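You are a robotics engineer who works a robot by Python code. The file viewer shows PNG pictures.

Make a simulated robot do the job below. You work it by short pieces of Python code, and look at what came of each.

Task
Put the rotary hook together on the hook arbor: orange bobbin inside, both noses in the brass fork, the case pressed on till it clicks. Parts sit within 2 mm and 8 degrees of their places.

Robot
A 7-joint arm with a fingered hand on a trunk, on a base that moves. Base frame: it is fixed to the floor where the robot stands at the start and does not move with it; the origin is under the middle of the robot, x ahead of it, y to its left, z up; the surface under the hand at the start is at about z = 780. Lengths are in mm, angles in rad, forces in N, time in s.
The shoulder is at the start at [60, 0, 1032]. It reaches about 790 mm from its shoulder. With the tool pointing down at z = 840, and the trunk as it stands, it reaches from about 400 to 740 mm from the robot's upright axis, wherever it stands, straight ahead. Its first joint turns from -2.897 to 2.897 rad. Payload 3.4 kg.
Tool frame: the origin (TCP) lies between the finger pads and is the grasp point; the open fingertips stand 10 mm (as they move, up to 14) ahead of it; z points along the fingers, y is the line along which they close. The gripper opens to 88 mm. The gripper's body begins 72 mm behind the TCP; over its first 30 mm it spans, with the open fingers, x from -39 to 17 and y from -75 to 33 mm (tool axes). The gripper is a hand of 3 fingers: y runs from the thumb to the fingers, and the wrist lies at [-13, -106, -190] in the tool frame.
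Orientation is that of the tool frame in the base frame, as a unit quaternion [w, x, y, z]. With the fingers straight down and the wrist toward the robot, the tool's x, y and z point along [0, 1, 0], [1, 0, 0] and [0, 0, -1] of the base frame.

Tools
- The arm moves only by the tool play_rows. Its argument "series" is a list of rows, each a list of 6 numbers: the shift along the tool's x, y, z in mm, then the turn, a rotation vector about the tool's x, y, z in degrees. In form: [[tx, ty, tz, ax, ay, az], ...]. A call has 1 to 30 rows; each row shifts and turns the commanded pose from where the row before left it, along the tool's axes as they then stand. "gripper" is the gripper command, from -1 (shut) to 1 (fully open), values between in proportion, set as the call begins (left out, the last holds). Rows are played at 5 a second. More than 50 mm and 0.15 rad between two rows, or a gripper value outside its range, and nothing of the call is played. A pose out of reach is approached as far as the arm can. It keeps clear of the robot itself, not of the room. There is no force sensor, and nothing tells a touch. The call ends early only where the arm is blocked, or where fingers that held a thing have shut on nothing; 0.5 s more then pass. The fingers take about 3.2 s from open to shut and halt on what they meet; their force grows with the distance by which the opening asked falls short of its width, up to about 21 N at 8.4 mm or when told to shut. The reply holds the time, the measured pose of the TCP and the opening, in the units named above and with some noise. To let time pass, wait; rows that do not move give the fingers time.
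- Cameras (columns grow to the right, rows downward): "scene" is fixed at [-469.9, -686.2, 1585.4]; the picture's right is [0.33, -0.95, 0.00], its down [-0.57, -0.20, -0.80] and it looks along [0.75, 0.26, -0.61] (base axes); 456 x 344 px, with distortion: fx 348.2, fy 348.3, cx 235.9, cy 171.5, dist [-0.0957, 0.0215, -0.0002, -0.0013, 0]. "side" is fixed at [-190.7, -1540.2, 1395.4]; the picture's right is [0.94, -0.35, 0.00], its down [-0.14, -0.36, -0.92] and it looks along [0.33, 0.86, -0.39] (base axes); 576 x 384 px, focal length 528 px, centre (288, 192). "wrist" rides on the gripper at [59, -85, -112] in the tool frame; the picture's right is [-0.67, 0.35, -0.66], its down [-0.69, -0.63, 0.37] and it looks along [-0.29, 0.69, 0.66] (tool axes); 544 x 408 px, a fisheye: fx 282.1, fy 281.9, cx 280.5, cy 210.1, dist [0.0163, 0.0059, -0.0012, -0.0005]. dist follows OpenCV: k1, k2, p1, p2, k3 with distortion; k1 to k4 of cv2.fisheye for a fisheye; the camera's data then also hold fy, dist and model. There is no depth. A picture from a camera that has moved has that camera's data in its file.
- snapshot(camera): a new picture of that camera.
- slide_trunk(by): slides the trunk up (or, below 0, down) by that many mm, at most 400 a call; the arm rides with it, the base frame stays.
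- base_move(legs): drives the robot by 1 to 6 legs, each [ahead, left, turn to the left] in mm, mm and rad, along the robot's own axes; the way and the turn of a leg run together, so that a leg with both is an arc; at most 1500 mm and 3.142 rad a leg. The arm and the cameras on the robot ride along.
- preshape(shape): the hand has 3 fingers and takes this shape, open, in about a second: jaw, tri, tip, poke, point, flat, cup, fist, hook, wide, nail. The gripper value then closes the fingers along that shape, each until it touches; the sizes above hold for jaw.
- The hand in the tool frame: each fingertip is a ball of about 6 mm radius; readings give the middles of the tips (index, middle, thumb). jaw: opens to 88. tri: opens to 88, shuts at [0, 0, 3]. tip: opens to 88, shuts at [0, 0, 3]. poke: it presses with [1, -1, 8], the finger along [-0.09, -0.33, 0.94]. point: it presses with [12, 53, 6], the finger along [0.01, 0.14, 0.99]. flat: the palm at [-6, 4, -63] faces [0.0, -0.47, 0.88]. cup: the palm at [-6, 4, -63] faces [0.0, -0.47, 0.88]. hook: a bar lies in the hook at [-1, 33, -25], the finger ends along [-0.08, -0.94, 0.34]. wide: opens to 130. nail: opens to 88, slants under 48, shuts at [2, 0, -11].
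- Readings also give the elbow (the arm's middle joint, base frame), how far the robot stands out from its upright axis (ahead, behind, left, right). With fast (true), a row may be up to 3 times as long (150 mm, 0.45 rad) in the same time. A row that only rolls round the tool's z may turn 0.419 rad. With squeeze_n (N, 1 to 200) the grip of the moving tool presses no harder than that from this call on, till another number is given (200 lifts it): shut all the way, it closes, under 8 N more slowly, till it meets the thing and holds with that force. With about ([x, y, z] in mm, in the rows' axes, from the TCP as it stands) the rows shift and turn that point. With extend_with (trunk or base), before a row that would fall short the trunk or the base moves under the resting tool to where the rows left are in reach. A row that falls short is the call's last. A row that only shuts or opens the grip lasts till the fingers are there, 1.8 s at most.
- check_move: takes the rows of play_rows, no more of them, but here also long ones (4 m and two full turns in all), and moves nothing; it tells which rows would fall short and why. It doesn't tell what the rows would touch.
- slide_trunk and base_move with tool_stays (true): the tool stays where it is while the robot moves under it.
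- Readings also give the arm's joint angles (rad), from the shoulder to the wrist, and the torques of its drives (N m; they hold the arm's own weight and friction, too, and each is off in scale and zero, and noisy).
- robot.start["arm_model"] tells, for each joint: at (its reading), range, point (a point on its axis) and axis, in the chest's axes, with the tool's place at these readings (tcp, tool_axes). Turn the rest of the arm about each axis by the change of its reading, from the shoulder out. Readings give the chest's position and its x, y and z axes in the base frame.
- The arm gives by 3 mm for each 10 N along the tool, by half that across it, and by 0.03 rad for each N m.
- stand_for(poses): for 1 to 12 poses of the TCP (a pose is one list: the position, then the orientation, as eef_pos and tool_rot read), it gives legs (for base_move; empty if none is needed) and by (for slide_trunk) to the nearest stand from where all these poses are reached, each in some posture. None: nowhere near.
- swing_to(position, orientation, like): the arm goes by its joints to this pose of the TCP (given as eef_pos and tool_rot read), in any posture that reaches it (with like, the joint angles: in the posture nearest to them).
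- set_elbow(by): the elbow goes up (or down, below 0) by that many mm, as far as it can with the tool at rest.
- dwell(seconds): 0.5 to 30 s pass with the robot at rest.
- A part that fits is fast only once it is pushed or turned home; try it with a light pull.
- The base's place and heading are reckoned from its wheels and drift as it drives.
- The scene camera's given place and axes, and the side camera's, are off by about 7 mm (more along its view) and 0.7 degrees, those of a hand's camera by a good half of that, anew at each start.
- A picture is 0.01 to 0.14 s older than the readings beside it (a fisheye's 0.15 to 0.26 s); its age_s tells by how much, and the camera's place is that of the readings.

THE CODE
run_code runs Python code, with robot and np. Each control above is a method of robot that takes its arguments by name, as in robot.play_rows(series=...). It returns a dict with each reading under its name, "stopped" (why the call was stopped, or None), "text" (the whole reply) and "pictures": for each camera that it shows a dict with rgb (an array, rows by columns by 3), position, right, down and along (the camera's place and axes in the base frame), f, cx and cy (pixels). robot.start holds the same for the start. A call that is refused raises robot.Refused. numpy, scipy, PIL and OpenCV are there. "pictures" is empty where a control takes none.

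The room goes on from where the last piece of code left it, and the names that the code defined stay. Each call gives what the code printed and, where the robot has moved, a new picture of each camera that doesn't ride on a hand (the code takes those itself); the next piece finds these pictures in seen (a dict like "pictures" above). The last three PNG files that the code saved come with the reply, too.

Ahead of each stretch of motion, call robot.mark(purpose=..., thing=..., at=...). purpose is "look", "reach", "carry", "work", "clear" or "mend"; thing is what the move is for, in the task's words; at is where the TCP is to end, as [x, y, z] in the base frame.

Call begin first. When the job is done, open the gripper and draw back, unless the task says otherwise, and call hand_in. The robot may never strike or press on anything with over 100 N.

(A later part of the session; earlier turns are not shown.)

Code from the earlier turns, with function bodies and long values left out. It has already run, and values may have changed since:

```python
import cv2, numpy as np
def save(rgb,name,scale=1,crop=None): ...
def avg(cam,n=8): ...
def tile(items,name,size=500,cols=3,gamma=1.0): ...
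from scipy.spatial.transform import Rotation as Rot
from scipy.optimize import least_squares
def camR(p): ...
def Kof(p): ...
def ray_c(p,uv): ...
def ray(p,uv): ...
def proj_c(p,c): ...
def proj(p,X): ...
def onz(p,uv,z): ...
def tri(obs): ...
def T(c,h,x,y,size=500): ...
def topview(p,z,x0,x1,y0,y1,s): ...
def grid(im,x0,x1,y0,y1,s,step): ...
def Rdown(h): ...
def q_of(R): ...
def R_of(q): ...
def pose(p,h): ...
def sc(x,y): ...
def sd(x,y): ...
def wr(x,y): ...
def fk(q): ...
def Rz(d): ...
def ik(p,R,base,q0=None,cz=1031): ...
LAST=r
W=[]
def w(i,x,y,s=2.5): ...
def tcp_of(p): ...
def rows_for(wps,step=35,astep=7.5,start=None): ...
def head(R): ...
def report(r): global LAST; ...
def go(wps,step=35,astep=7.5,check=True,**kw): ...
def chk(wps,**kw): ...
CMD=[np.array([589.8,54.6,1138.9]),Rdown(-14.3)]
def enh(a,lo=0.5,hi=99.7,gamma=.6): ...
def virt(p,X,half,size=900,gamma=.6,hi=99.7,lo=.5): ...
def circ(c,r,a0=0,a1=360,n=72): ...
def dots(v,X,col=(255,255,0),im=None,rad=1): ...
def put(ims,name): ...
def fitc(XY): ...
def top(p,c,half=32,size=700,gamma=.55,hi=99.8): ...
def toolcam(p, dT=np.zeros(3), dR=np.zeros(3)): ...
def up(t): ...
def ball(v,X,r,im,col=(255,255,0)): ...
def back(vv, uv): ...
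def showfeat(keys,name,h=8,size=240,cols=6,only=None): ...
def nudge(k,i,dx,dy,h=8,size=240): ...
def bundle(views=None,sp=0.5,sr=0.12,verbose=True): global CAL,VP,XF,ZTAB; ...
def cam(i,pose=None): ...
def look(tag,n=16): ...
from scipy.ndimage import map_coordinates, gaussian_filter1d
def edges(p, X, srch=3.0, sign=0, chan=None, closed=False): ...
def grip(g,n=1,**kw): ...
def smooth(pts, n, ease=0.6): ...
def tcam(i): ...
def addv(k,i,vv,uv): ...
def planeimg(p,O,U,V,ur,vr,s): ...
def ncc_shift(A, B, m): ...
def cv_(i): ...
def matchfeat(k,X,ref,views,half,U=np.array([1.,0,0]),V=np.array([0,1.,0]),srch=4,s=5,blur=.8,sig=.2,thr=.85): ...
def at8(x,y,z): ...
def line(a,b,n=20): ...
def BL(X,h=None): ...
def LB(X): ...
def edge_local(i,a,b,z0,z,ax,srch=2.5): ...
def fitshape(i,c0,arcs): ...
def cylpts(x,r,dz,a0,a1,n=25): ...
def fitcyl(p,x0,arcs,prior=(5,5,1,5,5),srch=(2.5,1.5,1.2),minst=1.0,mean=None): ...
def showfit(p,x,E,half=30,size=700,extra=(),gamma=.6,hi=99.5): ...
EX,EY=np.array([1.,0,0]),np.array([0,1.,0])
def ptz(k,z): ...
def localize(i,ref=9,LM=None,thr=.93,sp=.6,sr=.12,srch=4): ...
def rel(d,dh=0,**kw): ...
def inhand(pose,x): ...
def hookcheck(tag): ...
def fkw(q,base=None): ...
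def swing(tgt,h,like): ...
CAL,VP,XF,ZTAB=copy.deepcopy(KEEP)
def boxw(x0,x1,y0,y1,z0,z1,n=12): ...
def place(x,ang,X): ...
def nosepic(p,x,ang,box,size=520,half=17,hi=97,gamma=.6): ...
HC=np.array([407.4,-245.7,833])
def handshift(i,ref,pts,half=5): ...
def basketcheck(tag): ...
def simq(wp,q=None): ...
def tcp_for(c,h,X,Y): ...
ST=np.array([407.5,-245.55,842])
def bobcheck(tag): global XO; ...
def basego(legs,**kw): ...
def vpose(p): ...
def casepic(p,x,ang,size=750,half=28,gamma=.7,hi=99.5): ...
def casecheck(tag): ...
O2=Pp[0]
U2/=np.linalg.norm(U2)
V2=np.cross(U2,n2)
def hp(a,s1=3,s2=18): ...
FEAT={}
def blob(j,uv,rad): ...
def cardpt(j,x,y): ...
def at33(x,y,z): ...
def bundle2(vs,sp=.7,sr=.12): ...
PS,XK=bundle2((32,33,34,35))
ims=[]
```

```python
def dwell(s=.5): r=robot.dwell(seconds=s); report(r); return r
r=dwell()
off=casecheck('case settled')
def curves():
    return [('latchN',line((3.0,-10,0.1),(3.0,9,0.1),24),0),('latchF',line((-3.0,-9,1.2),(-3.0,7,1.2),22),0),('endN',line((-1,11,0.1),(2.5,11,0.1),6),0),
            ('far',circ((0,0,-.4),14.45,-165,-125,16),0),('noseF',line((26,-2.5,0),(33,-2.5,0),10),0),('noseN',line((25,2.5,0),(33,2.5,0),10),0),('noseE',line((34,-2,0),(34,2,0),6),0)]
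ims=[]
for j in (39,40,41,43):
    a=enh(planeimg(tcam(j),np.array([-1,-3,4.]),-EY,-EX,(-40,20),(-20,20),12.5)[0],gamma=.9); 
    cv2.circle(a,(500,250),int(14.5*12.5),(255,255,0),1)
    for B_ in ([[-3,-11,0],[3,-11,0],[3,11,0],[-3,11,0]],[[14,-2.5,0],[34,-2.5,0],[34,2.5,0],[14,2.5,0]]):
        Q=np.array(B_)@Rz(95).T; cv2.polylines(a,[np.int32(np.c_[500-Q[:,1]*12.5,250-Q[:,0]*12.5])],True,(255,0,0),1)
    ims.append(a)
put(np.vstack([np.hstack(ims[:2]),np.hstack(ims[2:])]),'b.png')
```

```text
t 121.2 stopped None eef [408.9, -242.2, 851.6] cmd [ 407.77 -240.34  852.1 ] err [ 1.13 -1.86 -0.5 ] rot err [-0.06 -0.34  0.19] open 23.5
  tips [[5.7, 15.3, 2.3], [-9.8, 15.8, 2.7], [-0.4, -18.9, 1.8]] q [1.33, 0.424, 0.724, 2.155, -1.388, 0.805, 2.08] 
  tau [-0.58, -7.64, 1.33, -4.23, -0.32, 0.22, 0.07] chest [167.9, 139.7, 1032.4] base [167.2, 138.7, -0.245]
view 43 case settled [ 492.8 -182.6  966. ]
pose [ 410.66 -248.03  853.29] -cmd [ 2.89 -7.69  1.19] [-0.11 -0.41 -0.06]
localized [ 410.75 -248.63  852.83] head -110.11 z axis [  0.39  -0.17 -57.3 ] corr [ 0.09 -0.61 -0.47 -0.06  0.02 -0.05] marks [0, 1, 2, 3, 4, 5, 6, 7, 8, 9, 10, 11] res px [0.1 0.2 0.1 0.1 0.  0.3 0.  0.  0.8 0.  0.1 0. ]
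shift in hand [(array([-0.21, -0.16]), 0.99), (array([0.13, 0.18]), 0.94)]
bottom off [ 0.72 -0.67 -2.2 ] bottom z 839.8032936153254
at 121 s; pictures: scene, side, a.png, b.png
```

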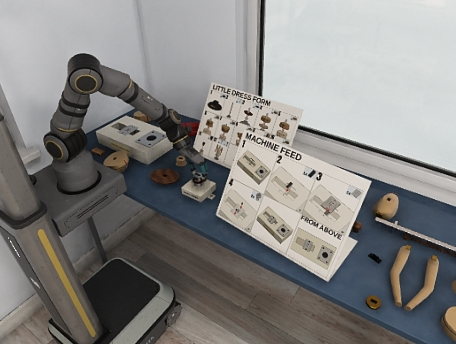

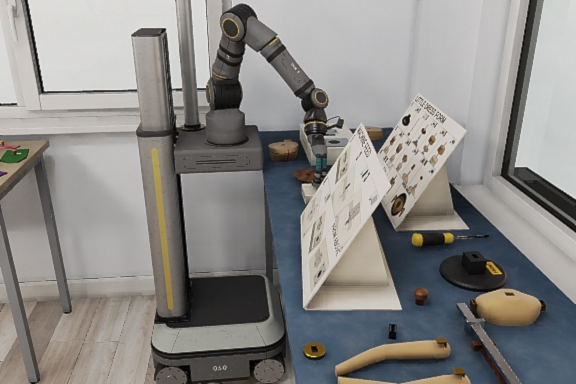

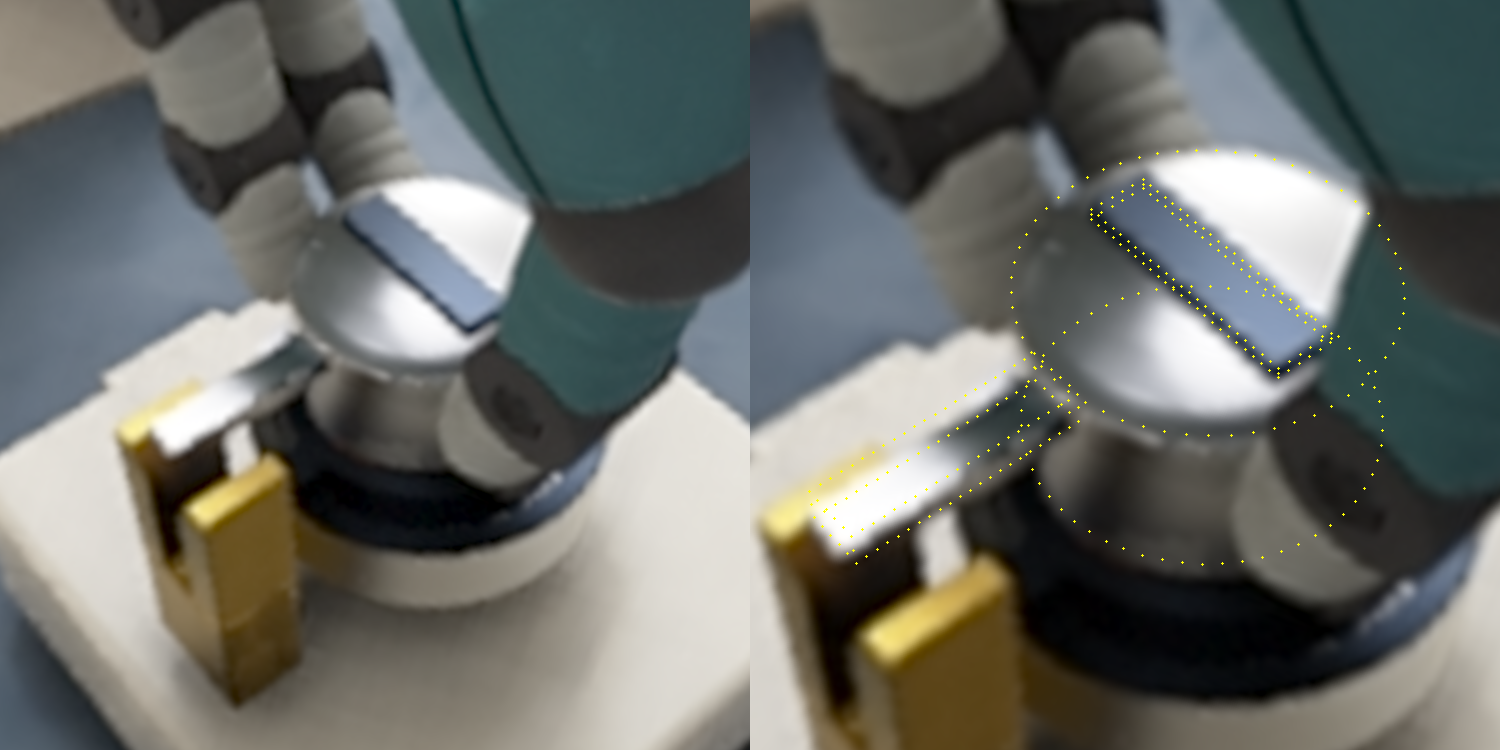

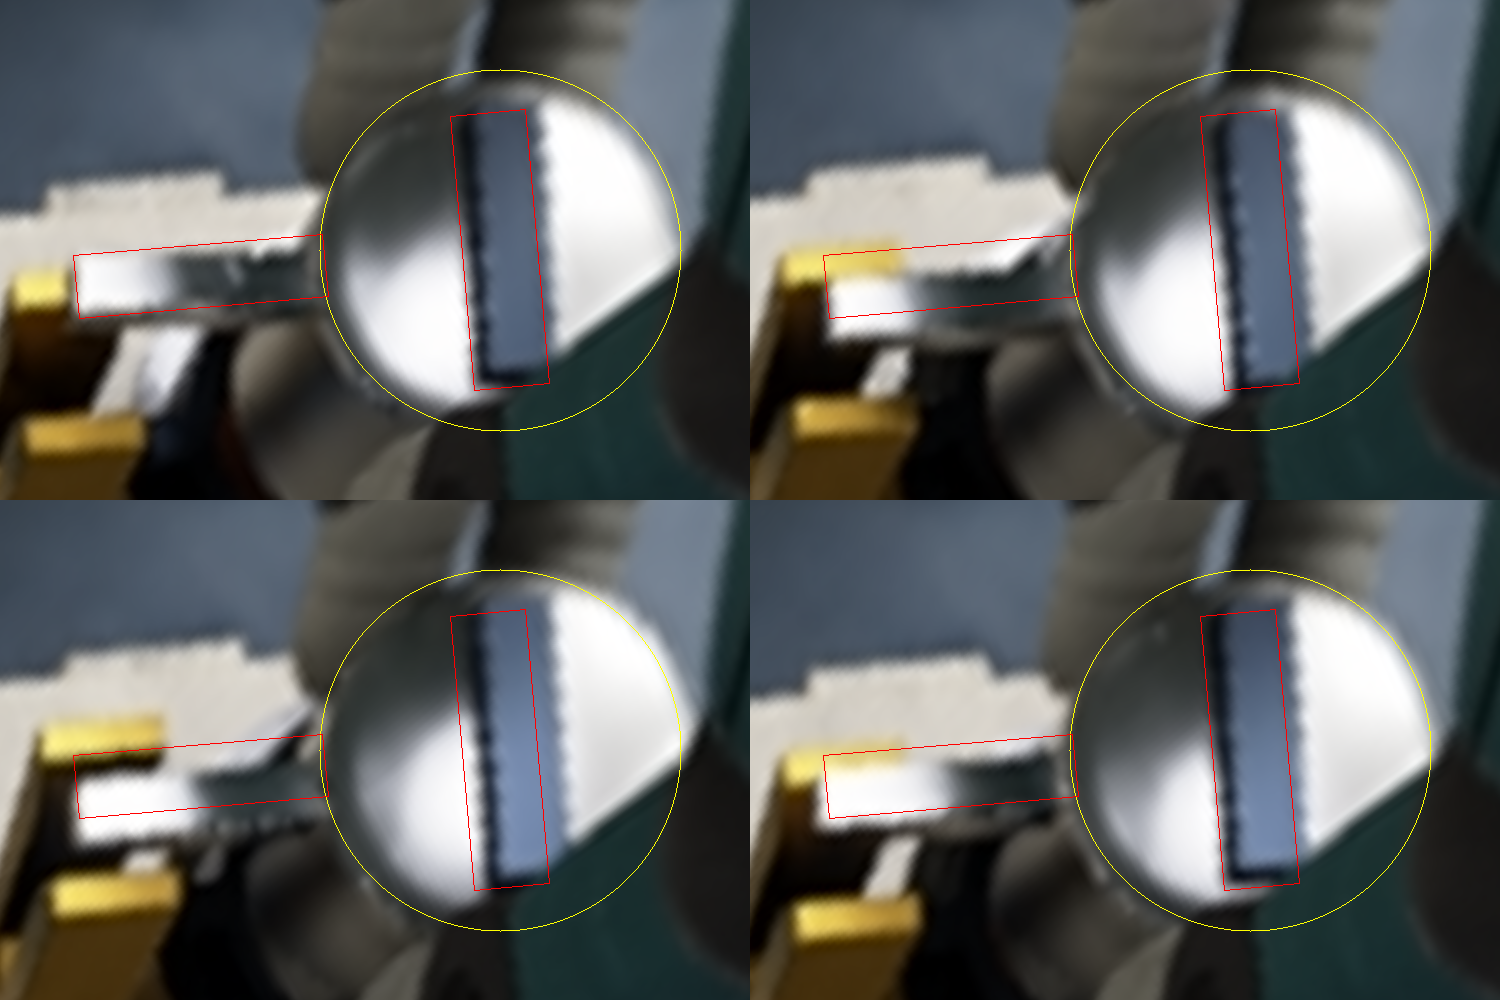

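```python
XCB=np.array([-1.55,-3.25,-13.0])
r=go([((406.9,-240.0,852.3),CMD[1])]*3)
off=casecheck('case shifted')
```

```text
t 121.8 stopped None eef [407.9, -243.0, 852.9] cmd [ 406.9 -240.   852.3] err [ 1.  -3.   0.6] rot err [-0.06 -0.34  0.19] open 23.5
  tips [[5.7, 15.3, 2.3], [-9.8, 15.8, 2.7], [-0.4, -18.9, 1.8]] q [1.33, 0.424, 0.724, 2.157, -1.388, 0.803, 2.08] 
  tau [-0.44, -7.93, 1.37, -4.06, -0.3, 0.22, 0.08] chest [167.9, 139.7, 1032.4] base [167.2, 138.7, -0.245]
view 44 case shifted [ 492.1 -182.8  965.2]
pose [ 409.78 -248.52  853.56] -cmd [ 2.88 -8.52  1.26] [-0.1  -0.39 -0.04]
localized [ 410.44 -248.57  852.67] head -110.11 z axis [  0.41  -0.18 -57.3 ] corr [ 0.65 -0.05 -0.89 -0.08 -0.02 -0.06] marks [0, 1, 2, 3, 4, 5, 6, 7, 8, 9, 10, 11] res px [0.1 0.2 0.1 0.1 0.1 0.2 0.  0.  1.  0.  0.1 0. ]
shift in hand [(array([-0.22, -0.16]), 0.99), (array([0.13, 0.18]), 0.95)]
bottom off [ 0.51 -0.49 -2.36] bottom z 839.6439428941704
at 122 s; pictures: scene, side, a.png
```

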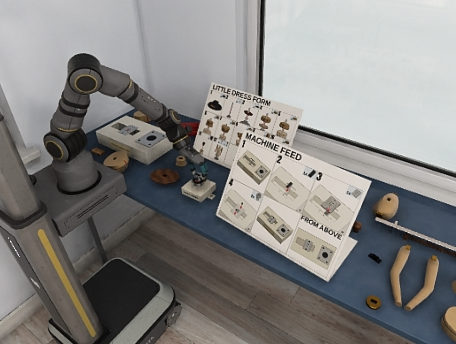

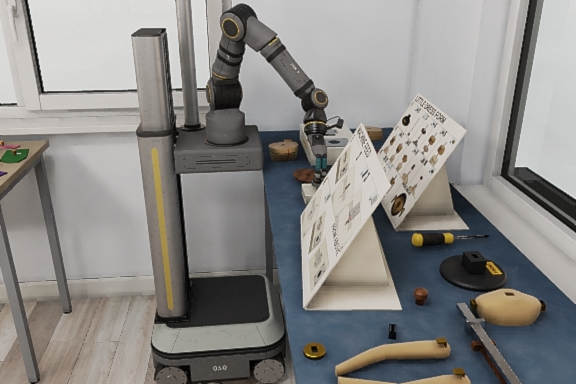

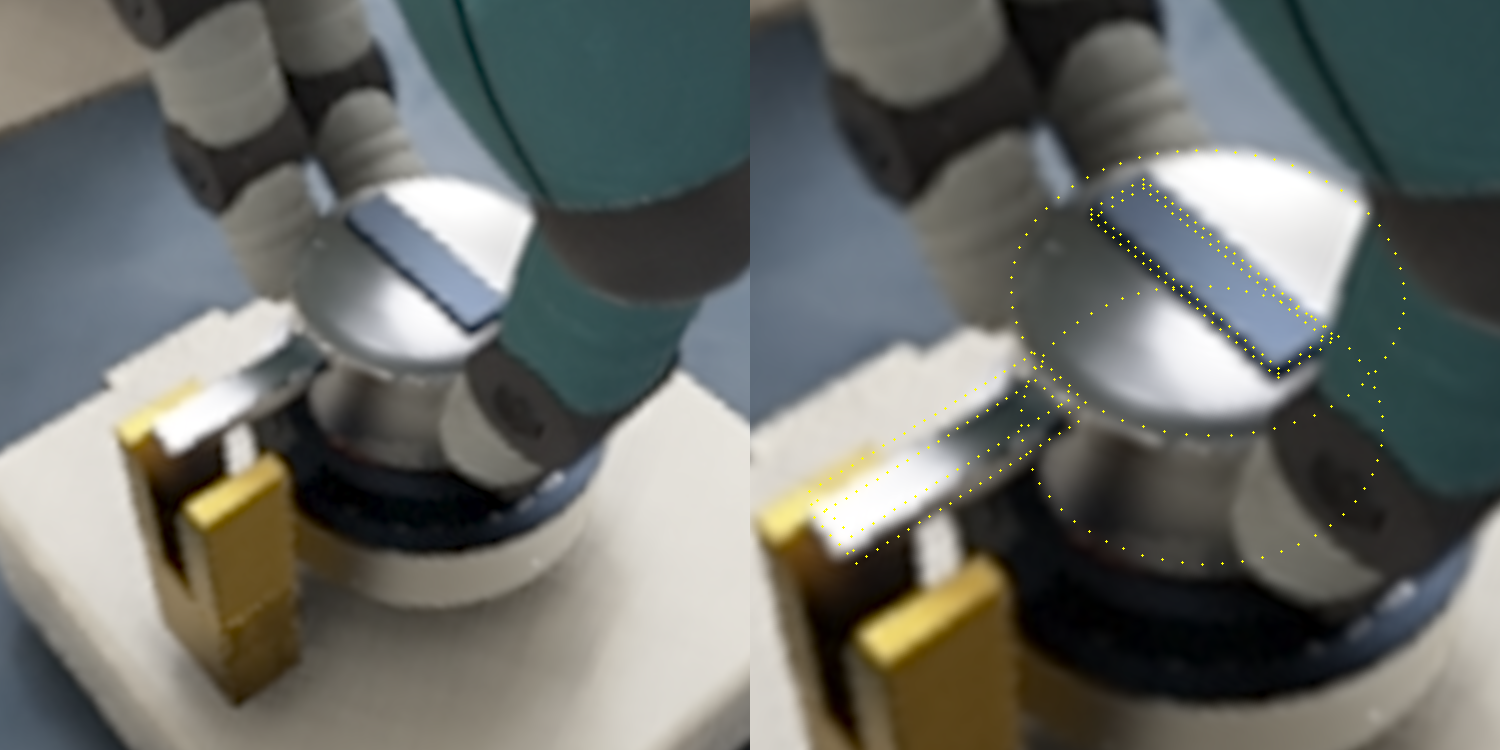

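```python
robot.mark(purpose='carry',thing='bobbin case',at=[408,-242.5,847])
r=go([((406.7,-239.8,852.0),CMD[1]),((406.7,-239.8,848.0),CMD[1],1.0),((406.7,-239.8,848.0),CMD[1])])
off=casecheck('case second try')
```

```text
t 123.2 stopped None eef [409.0, -242.1, 848.6] cmd [ 406.7 -239.8  848. ] err [ 2.3 -2.3  0.6] rot err [-0.08 -0.45  0.19] open 23.5
  tips [[5.7, 15.3, 2.3], [-9.5, 15.8, 3.1], [-0.4, -18.9, 1.8]] q [1.323, 0.436, 0.716, 2.159, -1.405, 0.801, 2.096] 
  tau [-0.72, -7.23, 0.91, -3.86, -0.38, 0.22, 0.11] chest [167.9, 139.8, 1032.4] base [167.2, 138.7, -0.245]
view 45 case second try [ 491.2 -182.8  961.5]
pose [ 409.99 -248.13  849.52] -cmd [ 3.29 -8.33  1.52] [-0.12 -0.48 -0.03]
localized [ 410.39 -248.42  849.36] head -110.07 z axis [  0.47  -0.13 -57.3 ] corr [ 0.4  -0.29 -0.16 -0.01  0.01 -0.05] marks [0, 1, 2, 3, 4, 5, 6, 7, 9, 10, 11] res px [0.1 0.1 0.1 0.1 0.  0.3 0.1 0.  0.  0.1 0. ]
shift in hand [(array([-0.45, -0.38]), 1.0), (array([ 0.29, -0.46]), 0.98)]
bottom off [ 0.48 -0.33 -5.67] bottom z 836.3315670441426
at 123 s; pictures: scene, side, a.png
```

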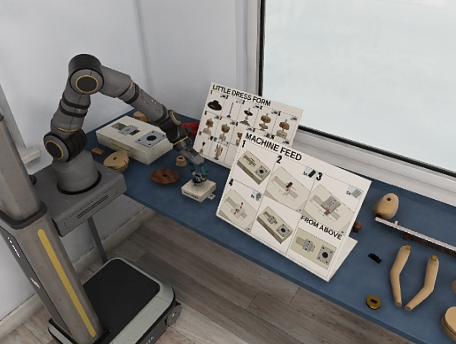

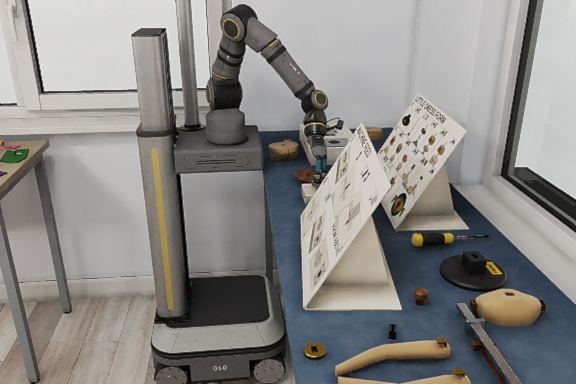

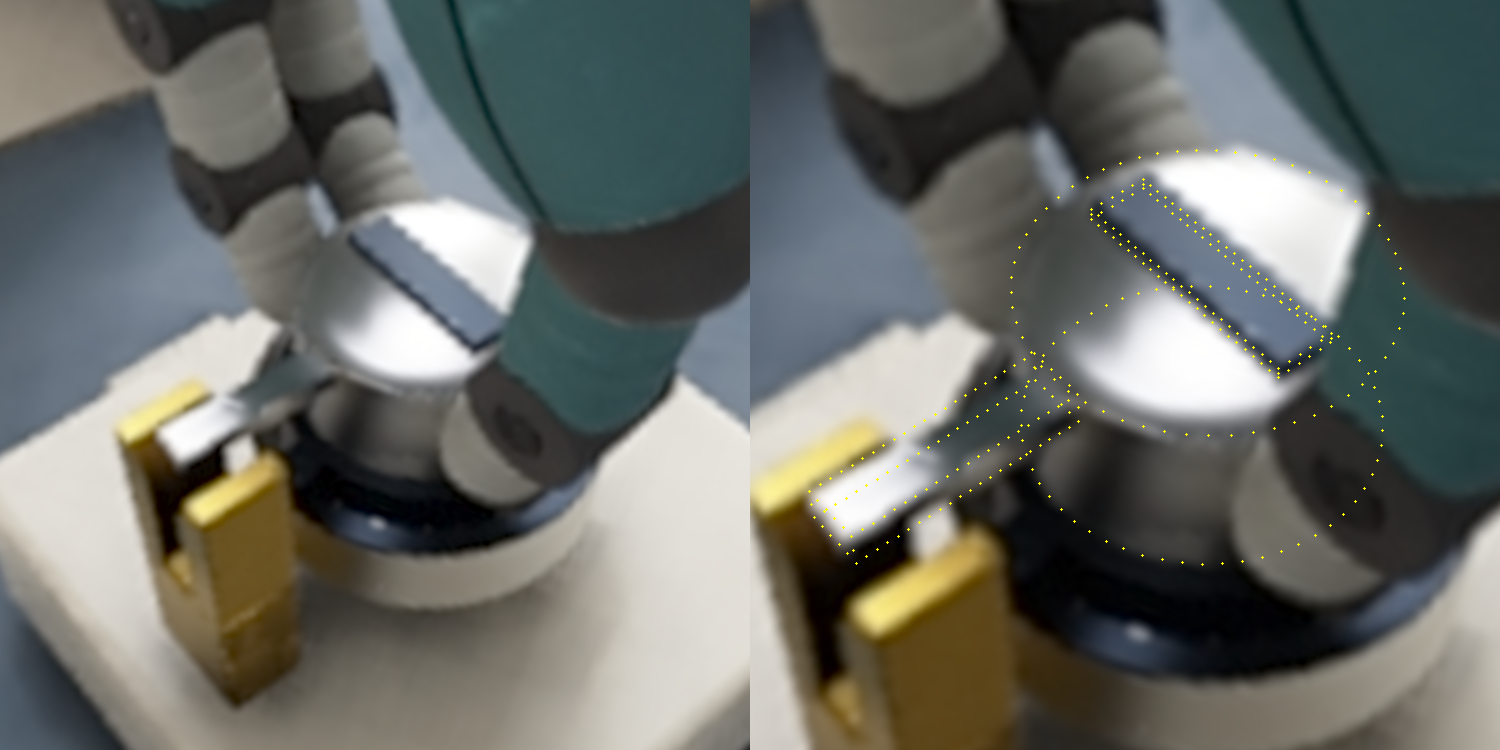

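```python
r=go([((406.6,-239.7,845.3),CMD[1],1.0),((406.6,-239.7,845.3),CMD[1])])
off=casecheck('case deeper')
r=grip(-0.12)
i=look('case released',16); ps=localize(i)
def stackpic(i,z,name='b.png'):
    xw=np.r_[ST[:2],z,0,0]; vv=virt(cv_(i),HC+[8,-2,10],36,900,gamma=.6)
    M=np.vstack([circ((0,0,-.5),14.5,n=60),boxw(-2.9,2.9,-11,11,0,1),boxw(14.5,34,-2.5,2.5,-3,0)])
    put(dots(vv,place(xw,-15,M),(255,0,0)),name)
stackpic(i,847)
```

```text
t 124.0 stopped None eef [407.2, -242.2, 846.6] cmd [ 406.6 -239.7  845.3] err [ 0.6 -2.5  1.3] rot err [-0.19 -0.43  0.19] open 23.5
  tips [[5.7, 15.3, 2.3], [-9.5, 15.8, 3.1], [-0.4, -18.9, 1.8]] q [1.321, 0.436, 0.71, 2.164, -1.414, 0.798, 2.105] 
  tau [-0.57, -6.61, 0.69, -3.29, -0.19, 0.34, 0.11] chest [167.9, 140.0, 1032.5] base [167.2, 138.7, -0.245]
view 46 case deeper [ 490.8 -180.9  960.8]
pose [ 408.91 -247.28  848.18] -cmd [ 2.31 -7.58  2.88] [-0.21 -0.49 -0.03]
localized [ 409.2  -248.21  847.5 ] head -110.07 z axis [  0.44  -0.22 -57.3 ] corr [ 0.29 -0.93 -0.68 -0.01  0.04 -0.04] marks [0, 1, 2, 3, 4, 5, 6, 7, 9, 10, 11] res px [0.2 0.1 0.1 0.1 0.1 0.4 0.1 0.  0.  0.1 0. ]
shift in hand [(array([-0.6 , -0.58]), 0.98), (array([-0.04, -0.76]), 0.98)]
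bottom off [-0.72 -0.14 -7.53] bottom z 834.4665973481272
t 125.3 stopped None eef [407.4, -242.5, 845.5] cmd [ 406.6 -239.7  845.3] err [ 0.8 -2.8  0.2] rot err [-0.06 -0.34  0.19] open 38.6
  tips [[4.9, 24.8, 4.1], [-9.9, 26.3, 2.9], [-0.1, -26.7, 2.7]] q [1.321, 0.44, 0.71, 2.162, -1.414, 0.799, 2.107] 
  tau [-0.43, -7.82, 1.39, -4.15, -0.27, 0.22, 0.05] chest [167.9, 139.7, 1032.4] base [167.2, 138.7, -0.245]
view 47 case released [ 490.7 -181.9  958.8]
pose [ 408.86 -247.85  846.66] -cmd [ 2.26 -8.15  1.36] [-0.12 -0.4  -0.06]
localized [ 409.12 -247.99  846.35] head -110.14 z axis [  0.42  -0.14 -57.3 ] corr [ 0.26 -0.14 -0.32 -0.02 -0.02 -0.08] marks [0, 1, 2, 3, 4, 5, 6, 7, 9, 10, 11] res px [0.3 0.1 0.1 0.1 0.1 0.2 0.1 0.2 0.  0.  0. ]
at 125 s; pictures: scene, side, a.png, b.png
```

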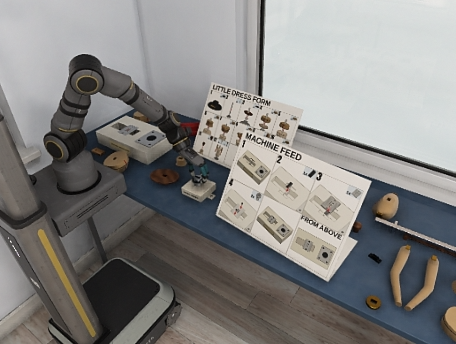

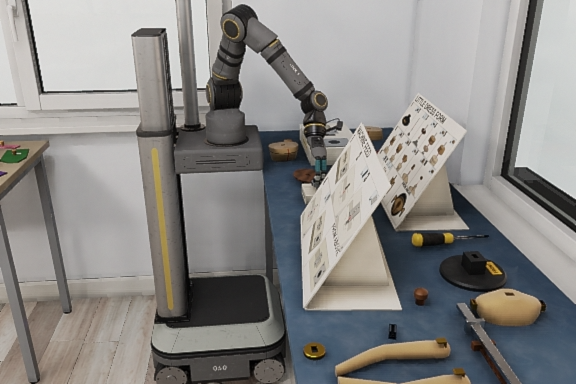

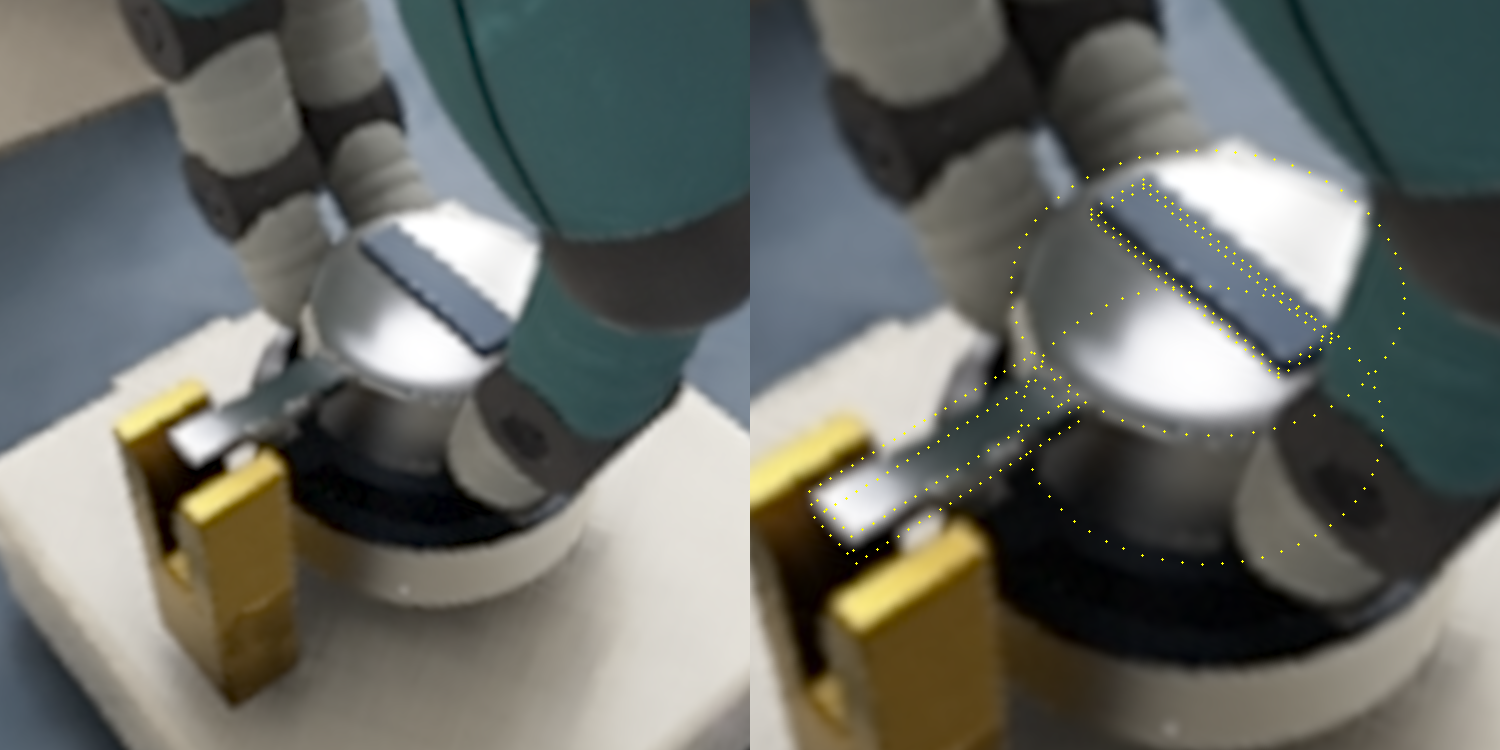

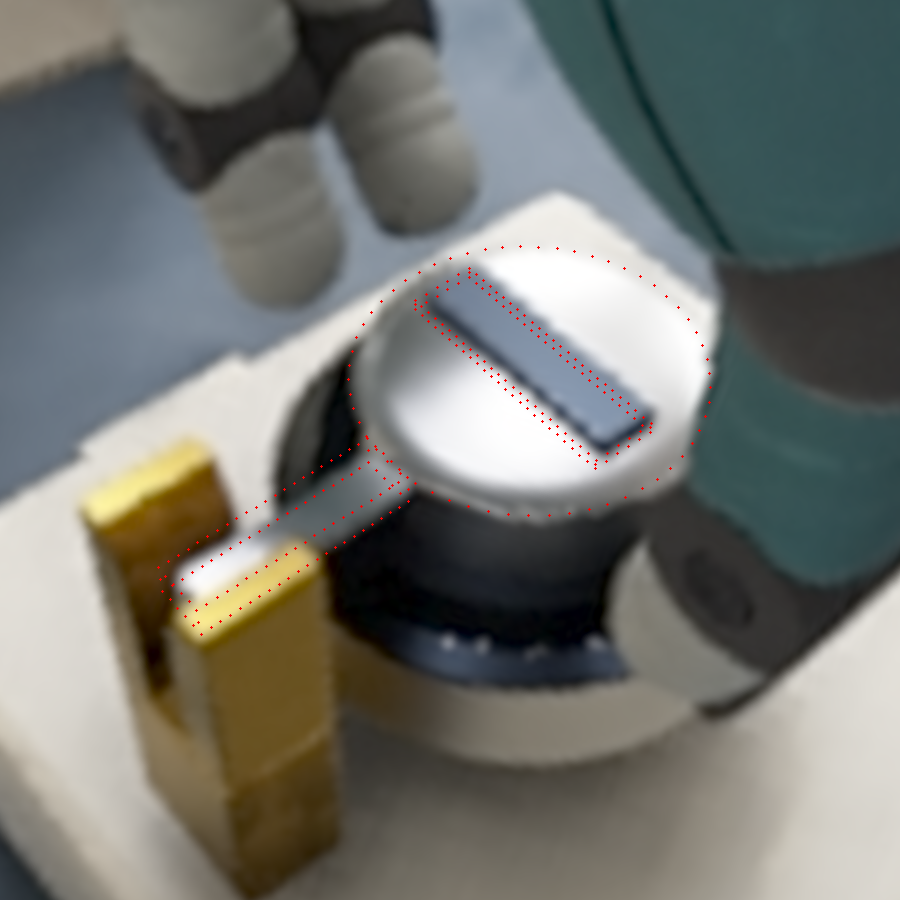

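```python
robot.mark(purpose='work',thing='bobbin case',at=[407.3,-239.5,853])
r=go([((406.6,-239.7,856),CMD[1],5.5),((406.5,-237,863),CMD[1],4)])
r=grip(-1,squeeze_n=200)
i=look('ready to press',16); ps=localize(i)
stackpic(i,847.3)
```

```text
t 126.6 stopped None eef [408.1, -238.9, 864.2] cmd [ 406.5 -237.   863. ] err [ 1.6 -1.9  1.2] rot err [-0.08 -0.45  0.19] open 38.6
  tips [[4.9, 24.8, 4.1], [-10.3, 25.1, 3.2], [-0.6, -26.5, 2.2]] q [1.342, 0.375, 0.737, 2.171, -1.333, 0.794, 2.04] 
  tau [-0.11, -7.64, 1.38, -4.12, -0.2, 0.24, 0.03] chest [167.9, 139.8, 1032.4] base [167.2, 138.7, -0.245]
t 128.9 stopped None eef [408.1, -238.9, 864.3] cmd [ 406.5 -237.   863. ] err [ 1.6 -1.9  1.3] rot err [-0.06 -0.34  0.19] open 0.2
  tips [[4.5, 2.1, 3.2], [-9.0, 0.2, 3.5], [0.1, -4.5, 1.5]] q [1.342, 0.375, 0.737, 2.171, -1.333, 0.794, 2.039] 
  tau [-0.44, -7.3, 1.16, -4.3, -0.28, 0.21, 0.07] chest [167.9, 139.8, 1032.4] base [167.2, 138.7, -0.245]
view 48 ready to press [ 490.7 -178.4  976.8]
pose [ 409.2  -244.41  865.14] -cmd [ 2.7  -7.41  2.14] [-0.2  -0.4  -0.08]
localized [ 409.21 -244.88  863.92] head -110.12 z axis [  0.4   -0.19 -57.3 ] corr [ 0.01 -0.47 -1.22  0.01  0.01 -0.04] marks [0, 1, 2, 3, 4, 5, 6, 7, 8, 9, 10, 11] res px [0.2 0.1 0.1 0.1 0.1 0.1 0.1 0.  0.  0.1 0.1 0.1]
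at 129 s; pictures: scene, side, b.png
```

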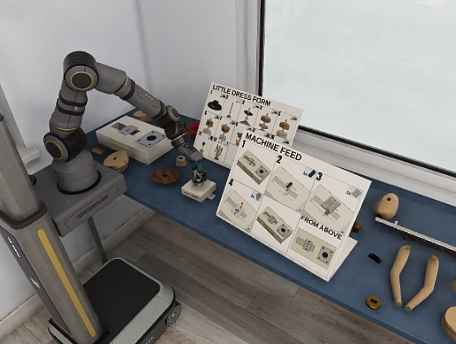

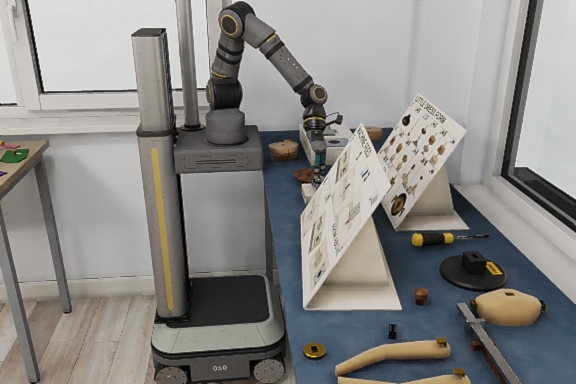

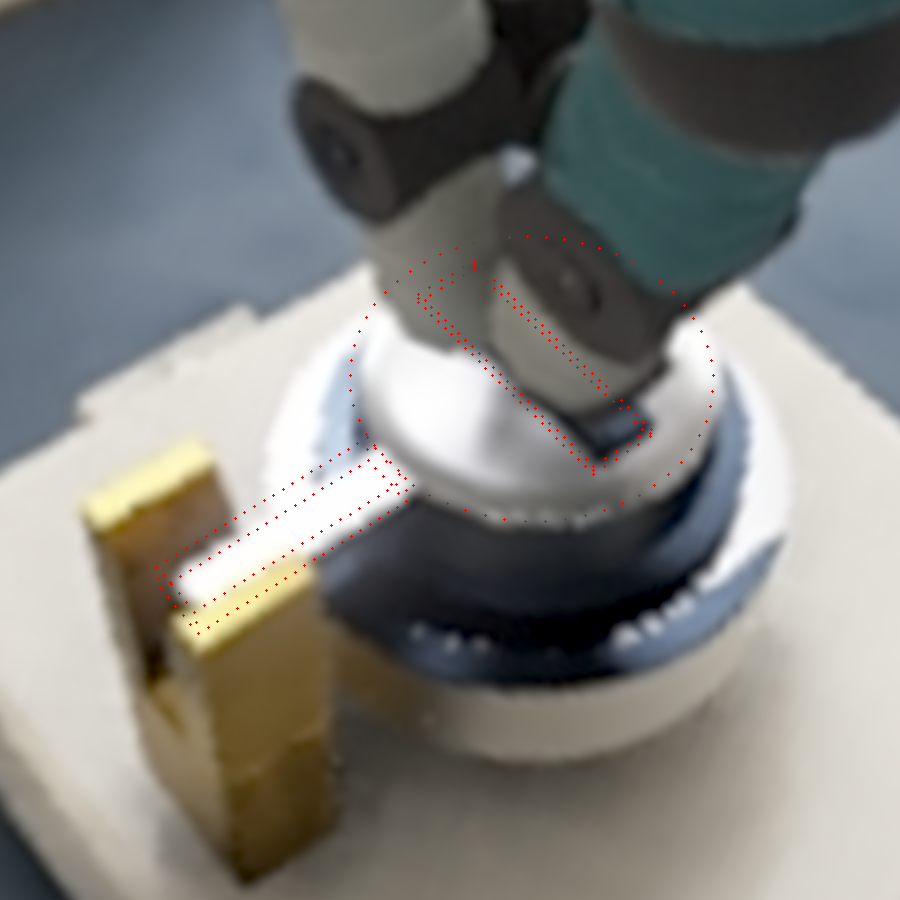

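```python
TAU0=np.array([-0.6,-7.5,1.25,-4.15,-0.32,0.21,0.08])
def force():
    q=np.array(LAST['joint angles']); J=np.array([(fkw(q+1e-4*np.eye(7)[k])[0]-fkw(q)[0])/1e-4/1000 for k in range(7)])
    F=-np.linalg.lstsq(J,np.array(LAST['joint torques'])-TAU0,rcond=None)[0]; print('force on hand',F); return F
def stackim(i,z,size=750):
    xw=np.r_[ST[:2],z,0,0]; vv=virt(cv_(i),HC+[8,-2,10],34,size,gamma=.55)
    M=np.vstack([circ((0,0,-.5),14.5,n=60),boxw(14.5,34,-2.5,2.5,-3,0)])
    return dots(vv,place(xw,-15,M),(255,0,0))
r=go([((406.5,-237,856),CMD[1],3.5),((406.5,-237,849),CMD[1],1.4),((406.5,-237,849),CMD[1])]); force()
i=look('press 1',12); ps=localize(i); put(stackim(i,847.3,900),'a.png')
```

```text
t 130.6 stopped None eef [410.2, -239.0, 855.2] cmd [ 406.5 -237.   849. ] err [ 3.7 -2.   6.2] rot err [-0.21 -0.54  0.19] open 0.2
  tips [[3.8, -2.3, 2.4], [-8.7, 0.1, 1.6], [-2.1, -2.9, 0.7]] q [1.349, 0.421, 0.752, 2.166, -1.391, 0.812, 2.087] 
  tau [0.69, -2.99, -1.07, 0.02, 0.62, 0.16, -0.08] chest [167.5, 141.2, 1032.5] base [167.2, 138.7, -0.245]
force on hand [ 3.32 -0.11 12.75]
view 49 press 1 [ 492.  -177.4  967.6]
pose [ 411.13 -244.06  855.87] -cmd [ 4.63 -7.06  6.87] [-0.23 -0.56  0.04]
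localized [ 411.74 -244.58  855.52] head -110.0 z axis [  0.59  -0.31 -57.3 ] corr [ 0.61 -0.52 -0.35 -0.08 -0.03 -0.03] marks [0, 1, 2, 3, 4, 5, 6, 7, 8, 9, 10, 11] res px [0.1 0.2 0.1 0.3 0.1 0.4 0.  0.  0.1 0.  0.1 0. ]
at 131 s; pictures: scene, side, a.png
```

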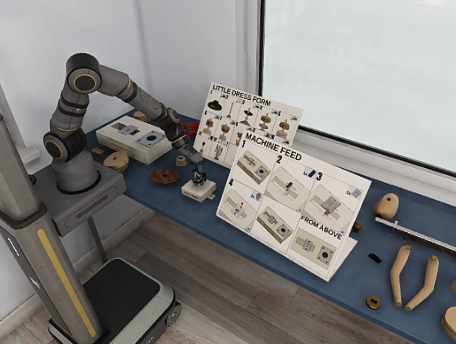

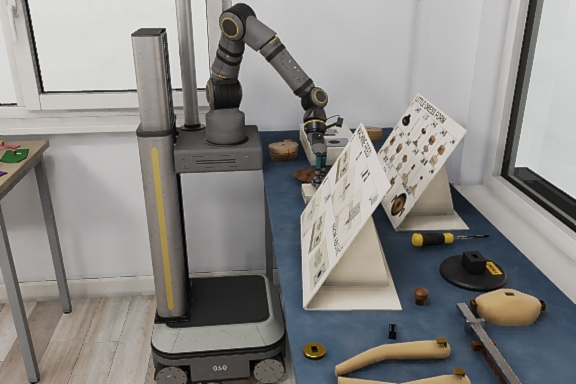

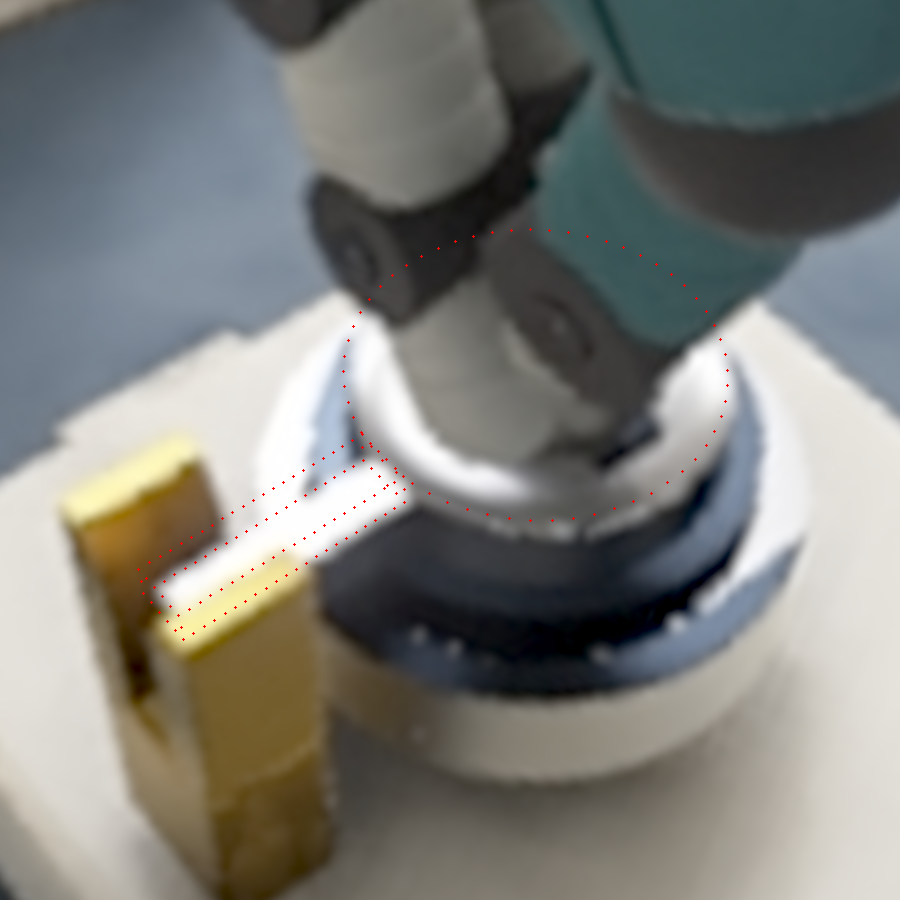

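```python
r=go([((405.3,-237,844.5),CMD[1],1.2),((405.3,-237,844.5),CMD[1])]); force()
i=look('press 2',12); ps=localize(i); put([stackim(49,845.5),stackim(i,845.5)],'a.png')
```

```text
t 131.7 stopped None eef [410.1, -239.1, 855.0] cmd [ 405.3 -237.   844.5] err [ 4.8 -2.1 10.5] rot err [-0.35 -0.64  0.19] open 0.2
  tips [[3.8, -2.3, 2.4], [-8.7, 0.1, 1.6], [-2.1, -2.9, 0.7]] q [1.349, 0.421, 0.75, 2.168, -1.395, 0.808, 2.089] 
  tau [2.3, -0.72, -3.1, 2.66, 0.9, 0.37, -0.17] chest [168.8, 140.7, 1032.7] base [167.2, 138.7, -0.245]
force on hand [ 7.14  0.04 19.5 ]
view 50 press 2 [ 492.9 -177.3  968.8]
pose [ 411.75 -244.16  856.26] -cmd [ 6.45 -7.16 11.76] [-0.31 -0.69  0.09]
localized [ 411.61 -244.54  855.36] head -109.94 z axis [  0.65  -0.4  -57.29] corr [-0.14 -0.38 -0.9  -0.1   0.04 -0.03] marks [0, 1, 2, 3, 4, 5, 6, 7, 8, 9, 10, 11] res px [0.2 0.2 0.1 0.3 0.1 0.4 0.1 0.1 0.1 0.  0.  0.1]
at 132 s; pictures: scene, side, a.png
```

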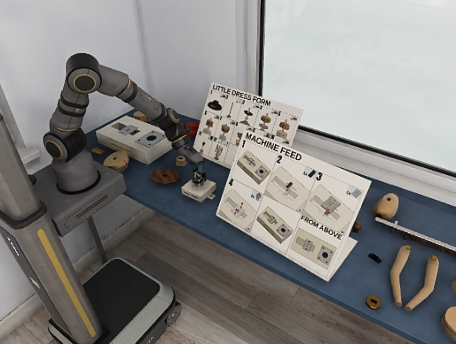

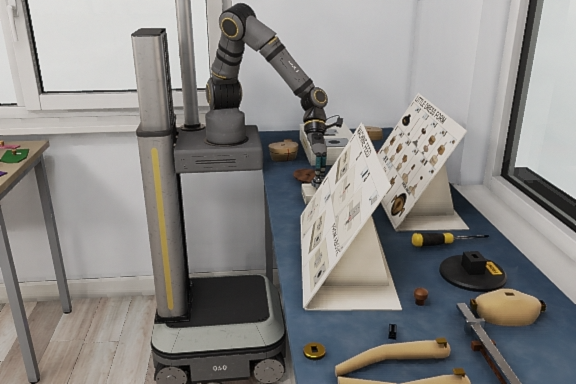

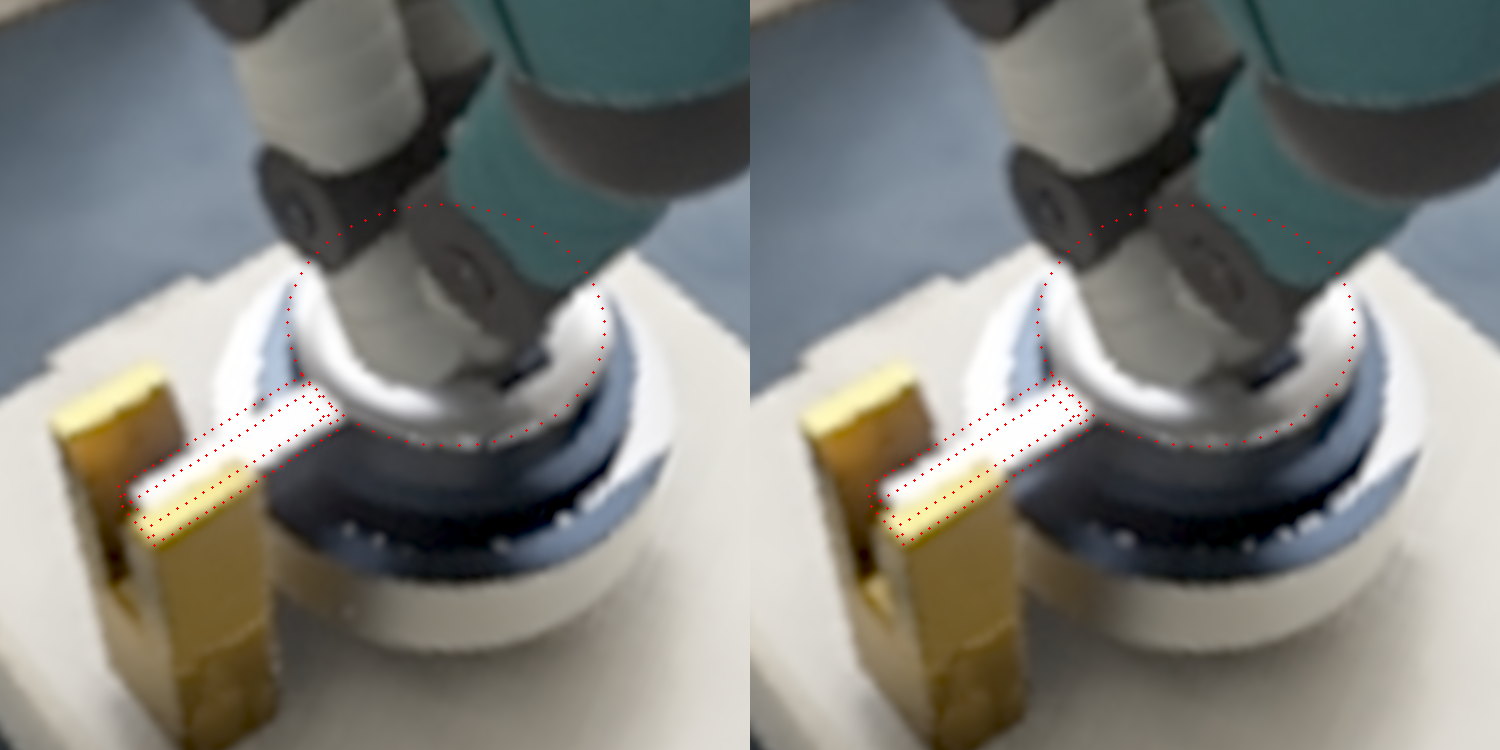

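```python
r=go([((406.5,-237,841),CMD[1],1.2),((406.5,-237,841),CMD[1])]); force()
i=look('press 3',12); ps=localize(i); a=stackim(i,845.5)
r=go([((406.5,-237,853),CMD[1],4),((406.8,-239.5,863),CMD[1],3.5),((406.8,-239.5,863),CMD[1])]); force()
r=grip(-0.12)
i=look('after press',16); ps=localize(i); put([a,stackim(i,845.5)],'a.png')
stackpic(i,845.7)
```

```text
t 132.8 stopped None eef [410.3, -238.9, 854.7] cmd [ 406.5 -237.   841. ] err [ 3.8 -1.9 13.7] rot err [-0.46 -0.62  0.19] open 0.2
  tips [[3.8, -2.3, 2.4], [-8.7, 0.1, 1.6], [-2.1, -2.9, 0.7]] q [1.344, 0.424, 0.747, 2.166, -1.398, 0.81, 2.093] 
  tau [1.49, 3.25, -3.35, 4.83, 1.6, -0.14, -0.19] chest [168.3, 141.4, 1032.7] base [167.2, 138.7, -0.245]
force on hand [ 5.07  0.92 30.51]
view 51 press 3 [ 493.1 -176.8  968.4]
pose [ 411.97 -243.94  855.97] -cmd [ 5.47 -6.94 14.97] [-0.42 -0.68  0.11]
localized [ 411.84 -244.44  855.2 ] head -109.89 z axis [  0.64  -0.5  -57.29] corr [-0.13 -0.5  -0.77 -0.09  0.03  0.  ] marks [0, 1, 2, 3, 4, 5, 6, 7, 8, 9, 10, 11] res px [0.2 0.2 0.1 0.2 0.1 0.5 0.1 0.  0.1 0.  0.  0.1]
t 134.9 stopped None eef [407.5, -240.8, 865.3] cmd [ 406.8 -239.5  863. ] err [ 0.7 -1.3  2.3] rot err [-0.21 -0.54  0.08] open 0.2
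  tips [[5.5, 0.9, 2.8], [-9.8, 2.3, 3.7], [-2.1, -2.9, 0.7]] q [1.361, 0.384, 0.756, 2.164, -1.34, 0.801, 2.035] 
  tau [-0.53, -7.05, 1.21, -4.24, -0.32, 0.2, 0.09] chest [168.9, 138.9, 1032.2] base [167.2, 138.7, -0.245]
force on hand [-0.49  1.17  1.61]
t 136.0 stopped None eef [407.5, -240.8, 865.1] cmd [ 406.8 -239.5  863. ] err [ 0.7 -1.3  2.1] rot err [-0.19 -0.43  0.08] open 37.7
  tips [[4.7, 25.0, 4.0], [-10.2, 25.6, 4.0], [-1.1, -26.0, 3.1]] q [1.361, 0.386, 0.754, 2.164, -1.342, 0.801, 2.037] 
  tau [-0.49, -7.23, 1.2, -4.29, -0.29, 0.21, 0.07] chest [168.9, 138.9, 1032.2] base [167.2, 138.7, -0.245]
view 52 after press [ 489.2 -180.2  977. ]
pose [ 408.26 -246.08  865.46] -cmd [ 1.46 -6.58  2.46] [-0.15 -0.49 -0.1 ]
localized [ 408.7  -247.19  864.27] head -110.1 z axis [  0.46  -0.15 -57.3 ] corr [ 0.44 -1.1  -1.18 -0.01  0.03 -0.  ] marks [0, 1, 2, 3, 4, 5, 6, 7, 8, 9, 10, 11] res px [0.2 0.1 0.1 0.1 0.  0.3 0.1 0.  0.  0.1 0.  0. ]
at 136 s; pictures: scene, side, a.png, b.png
```

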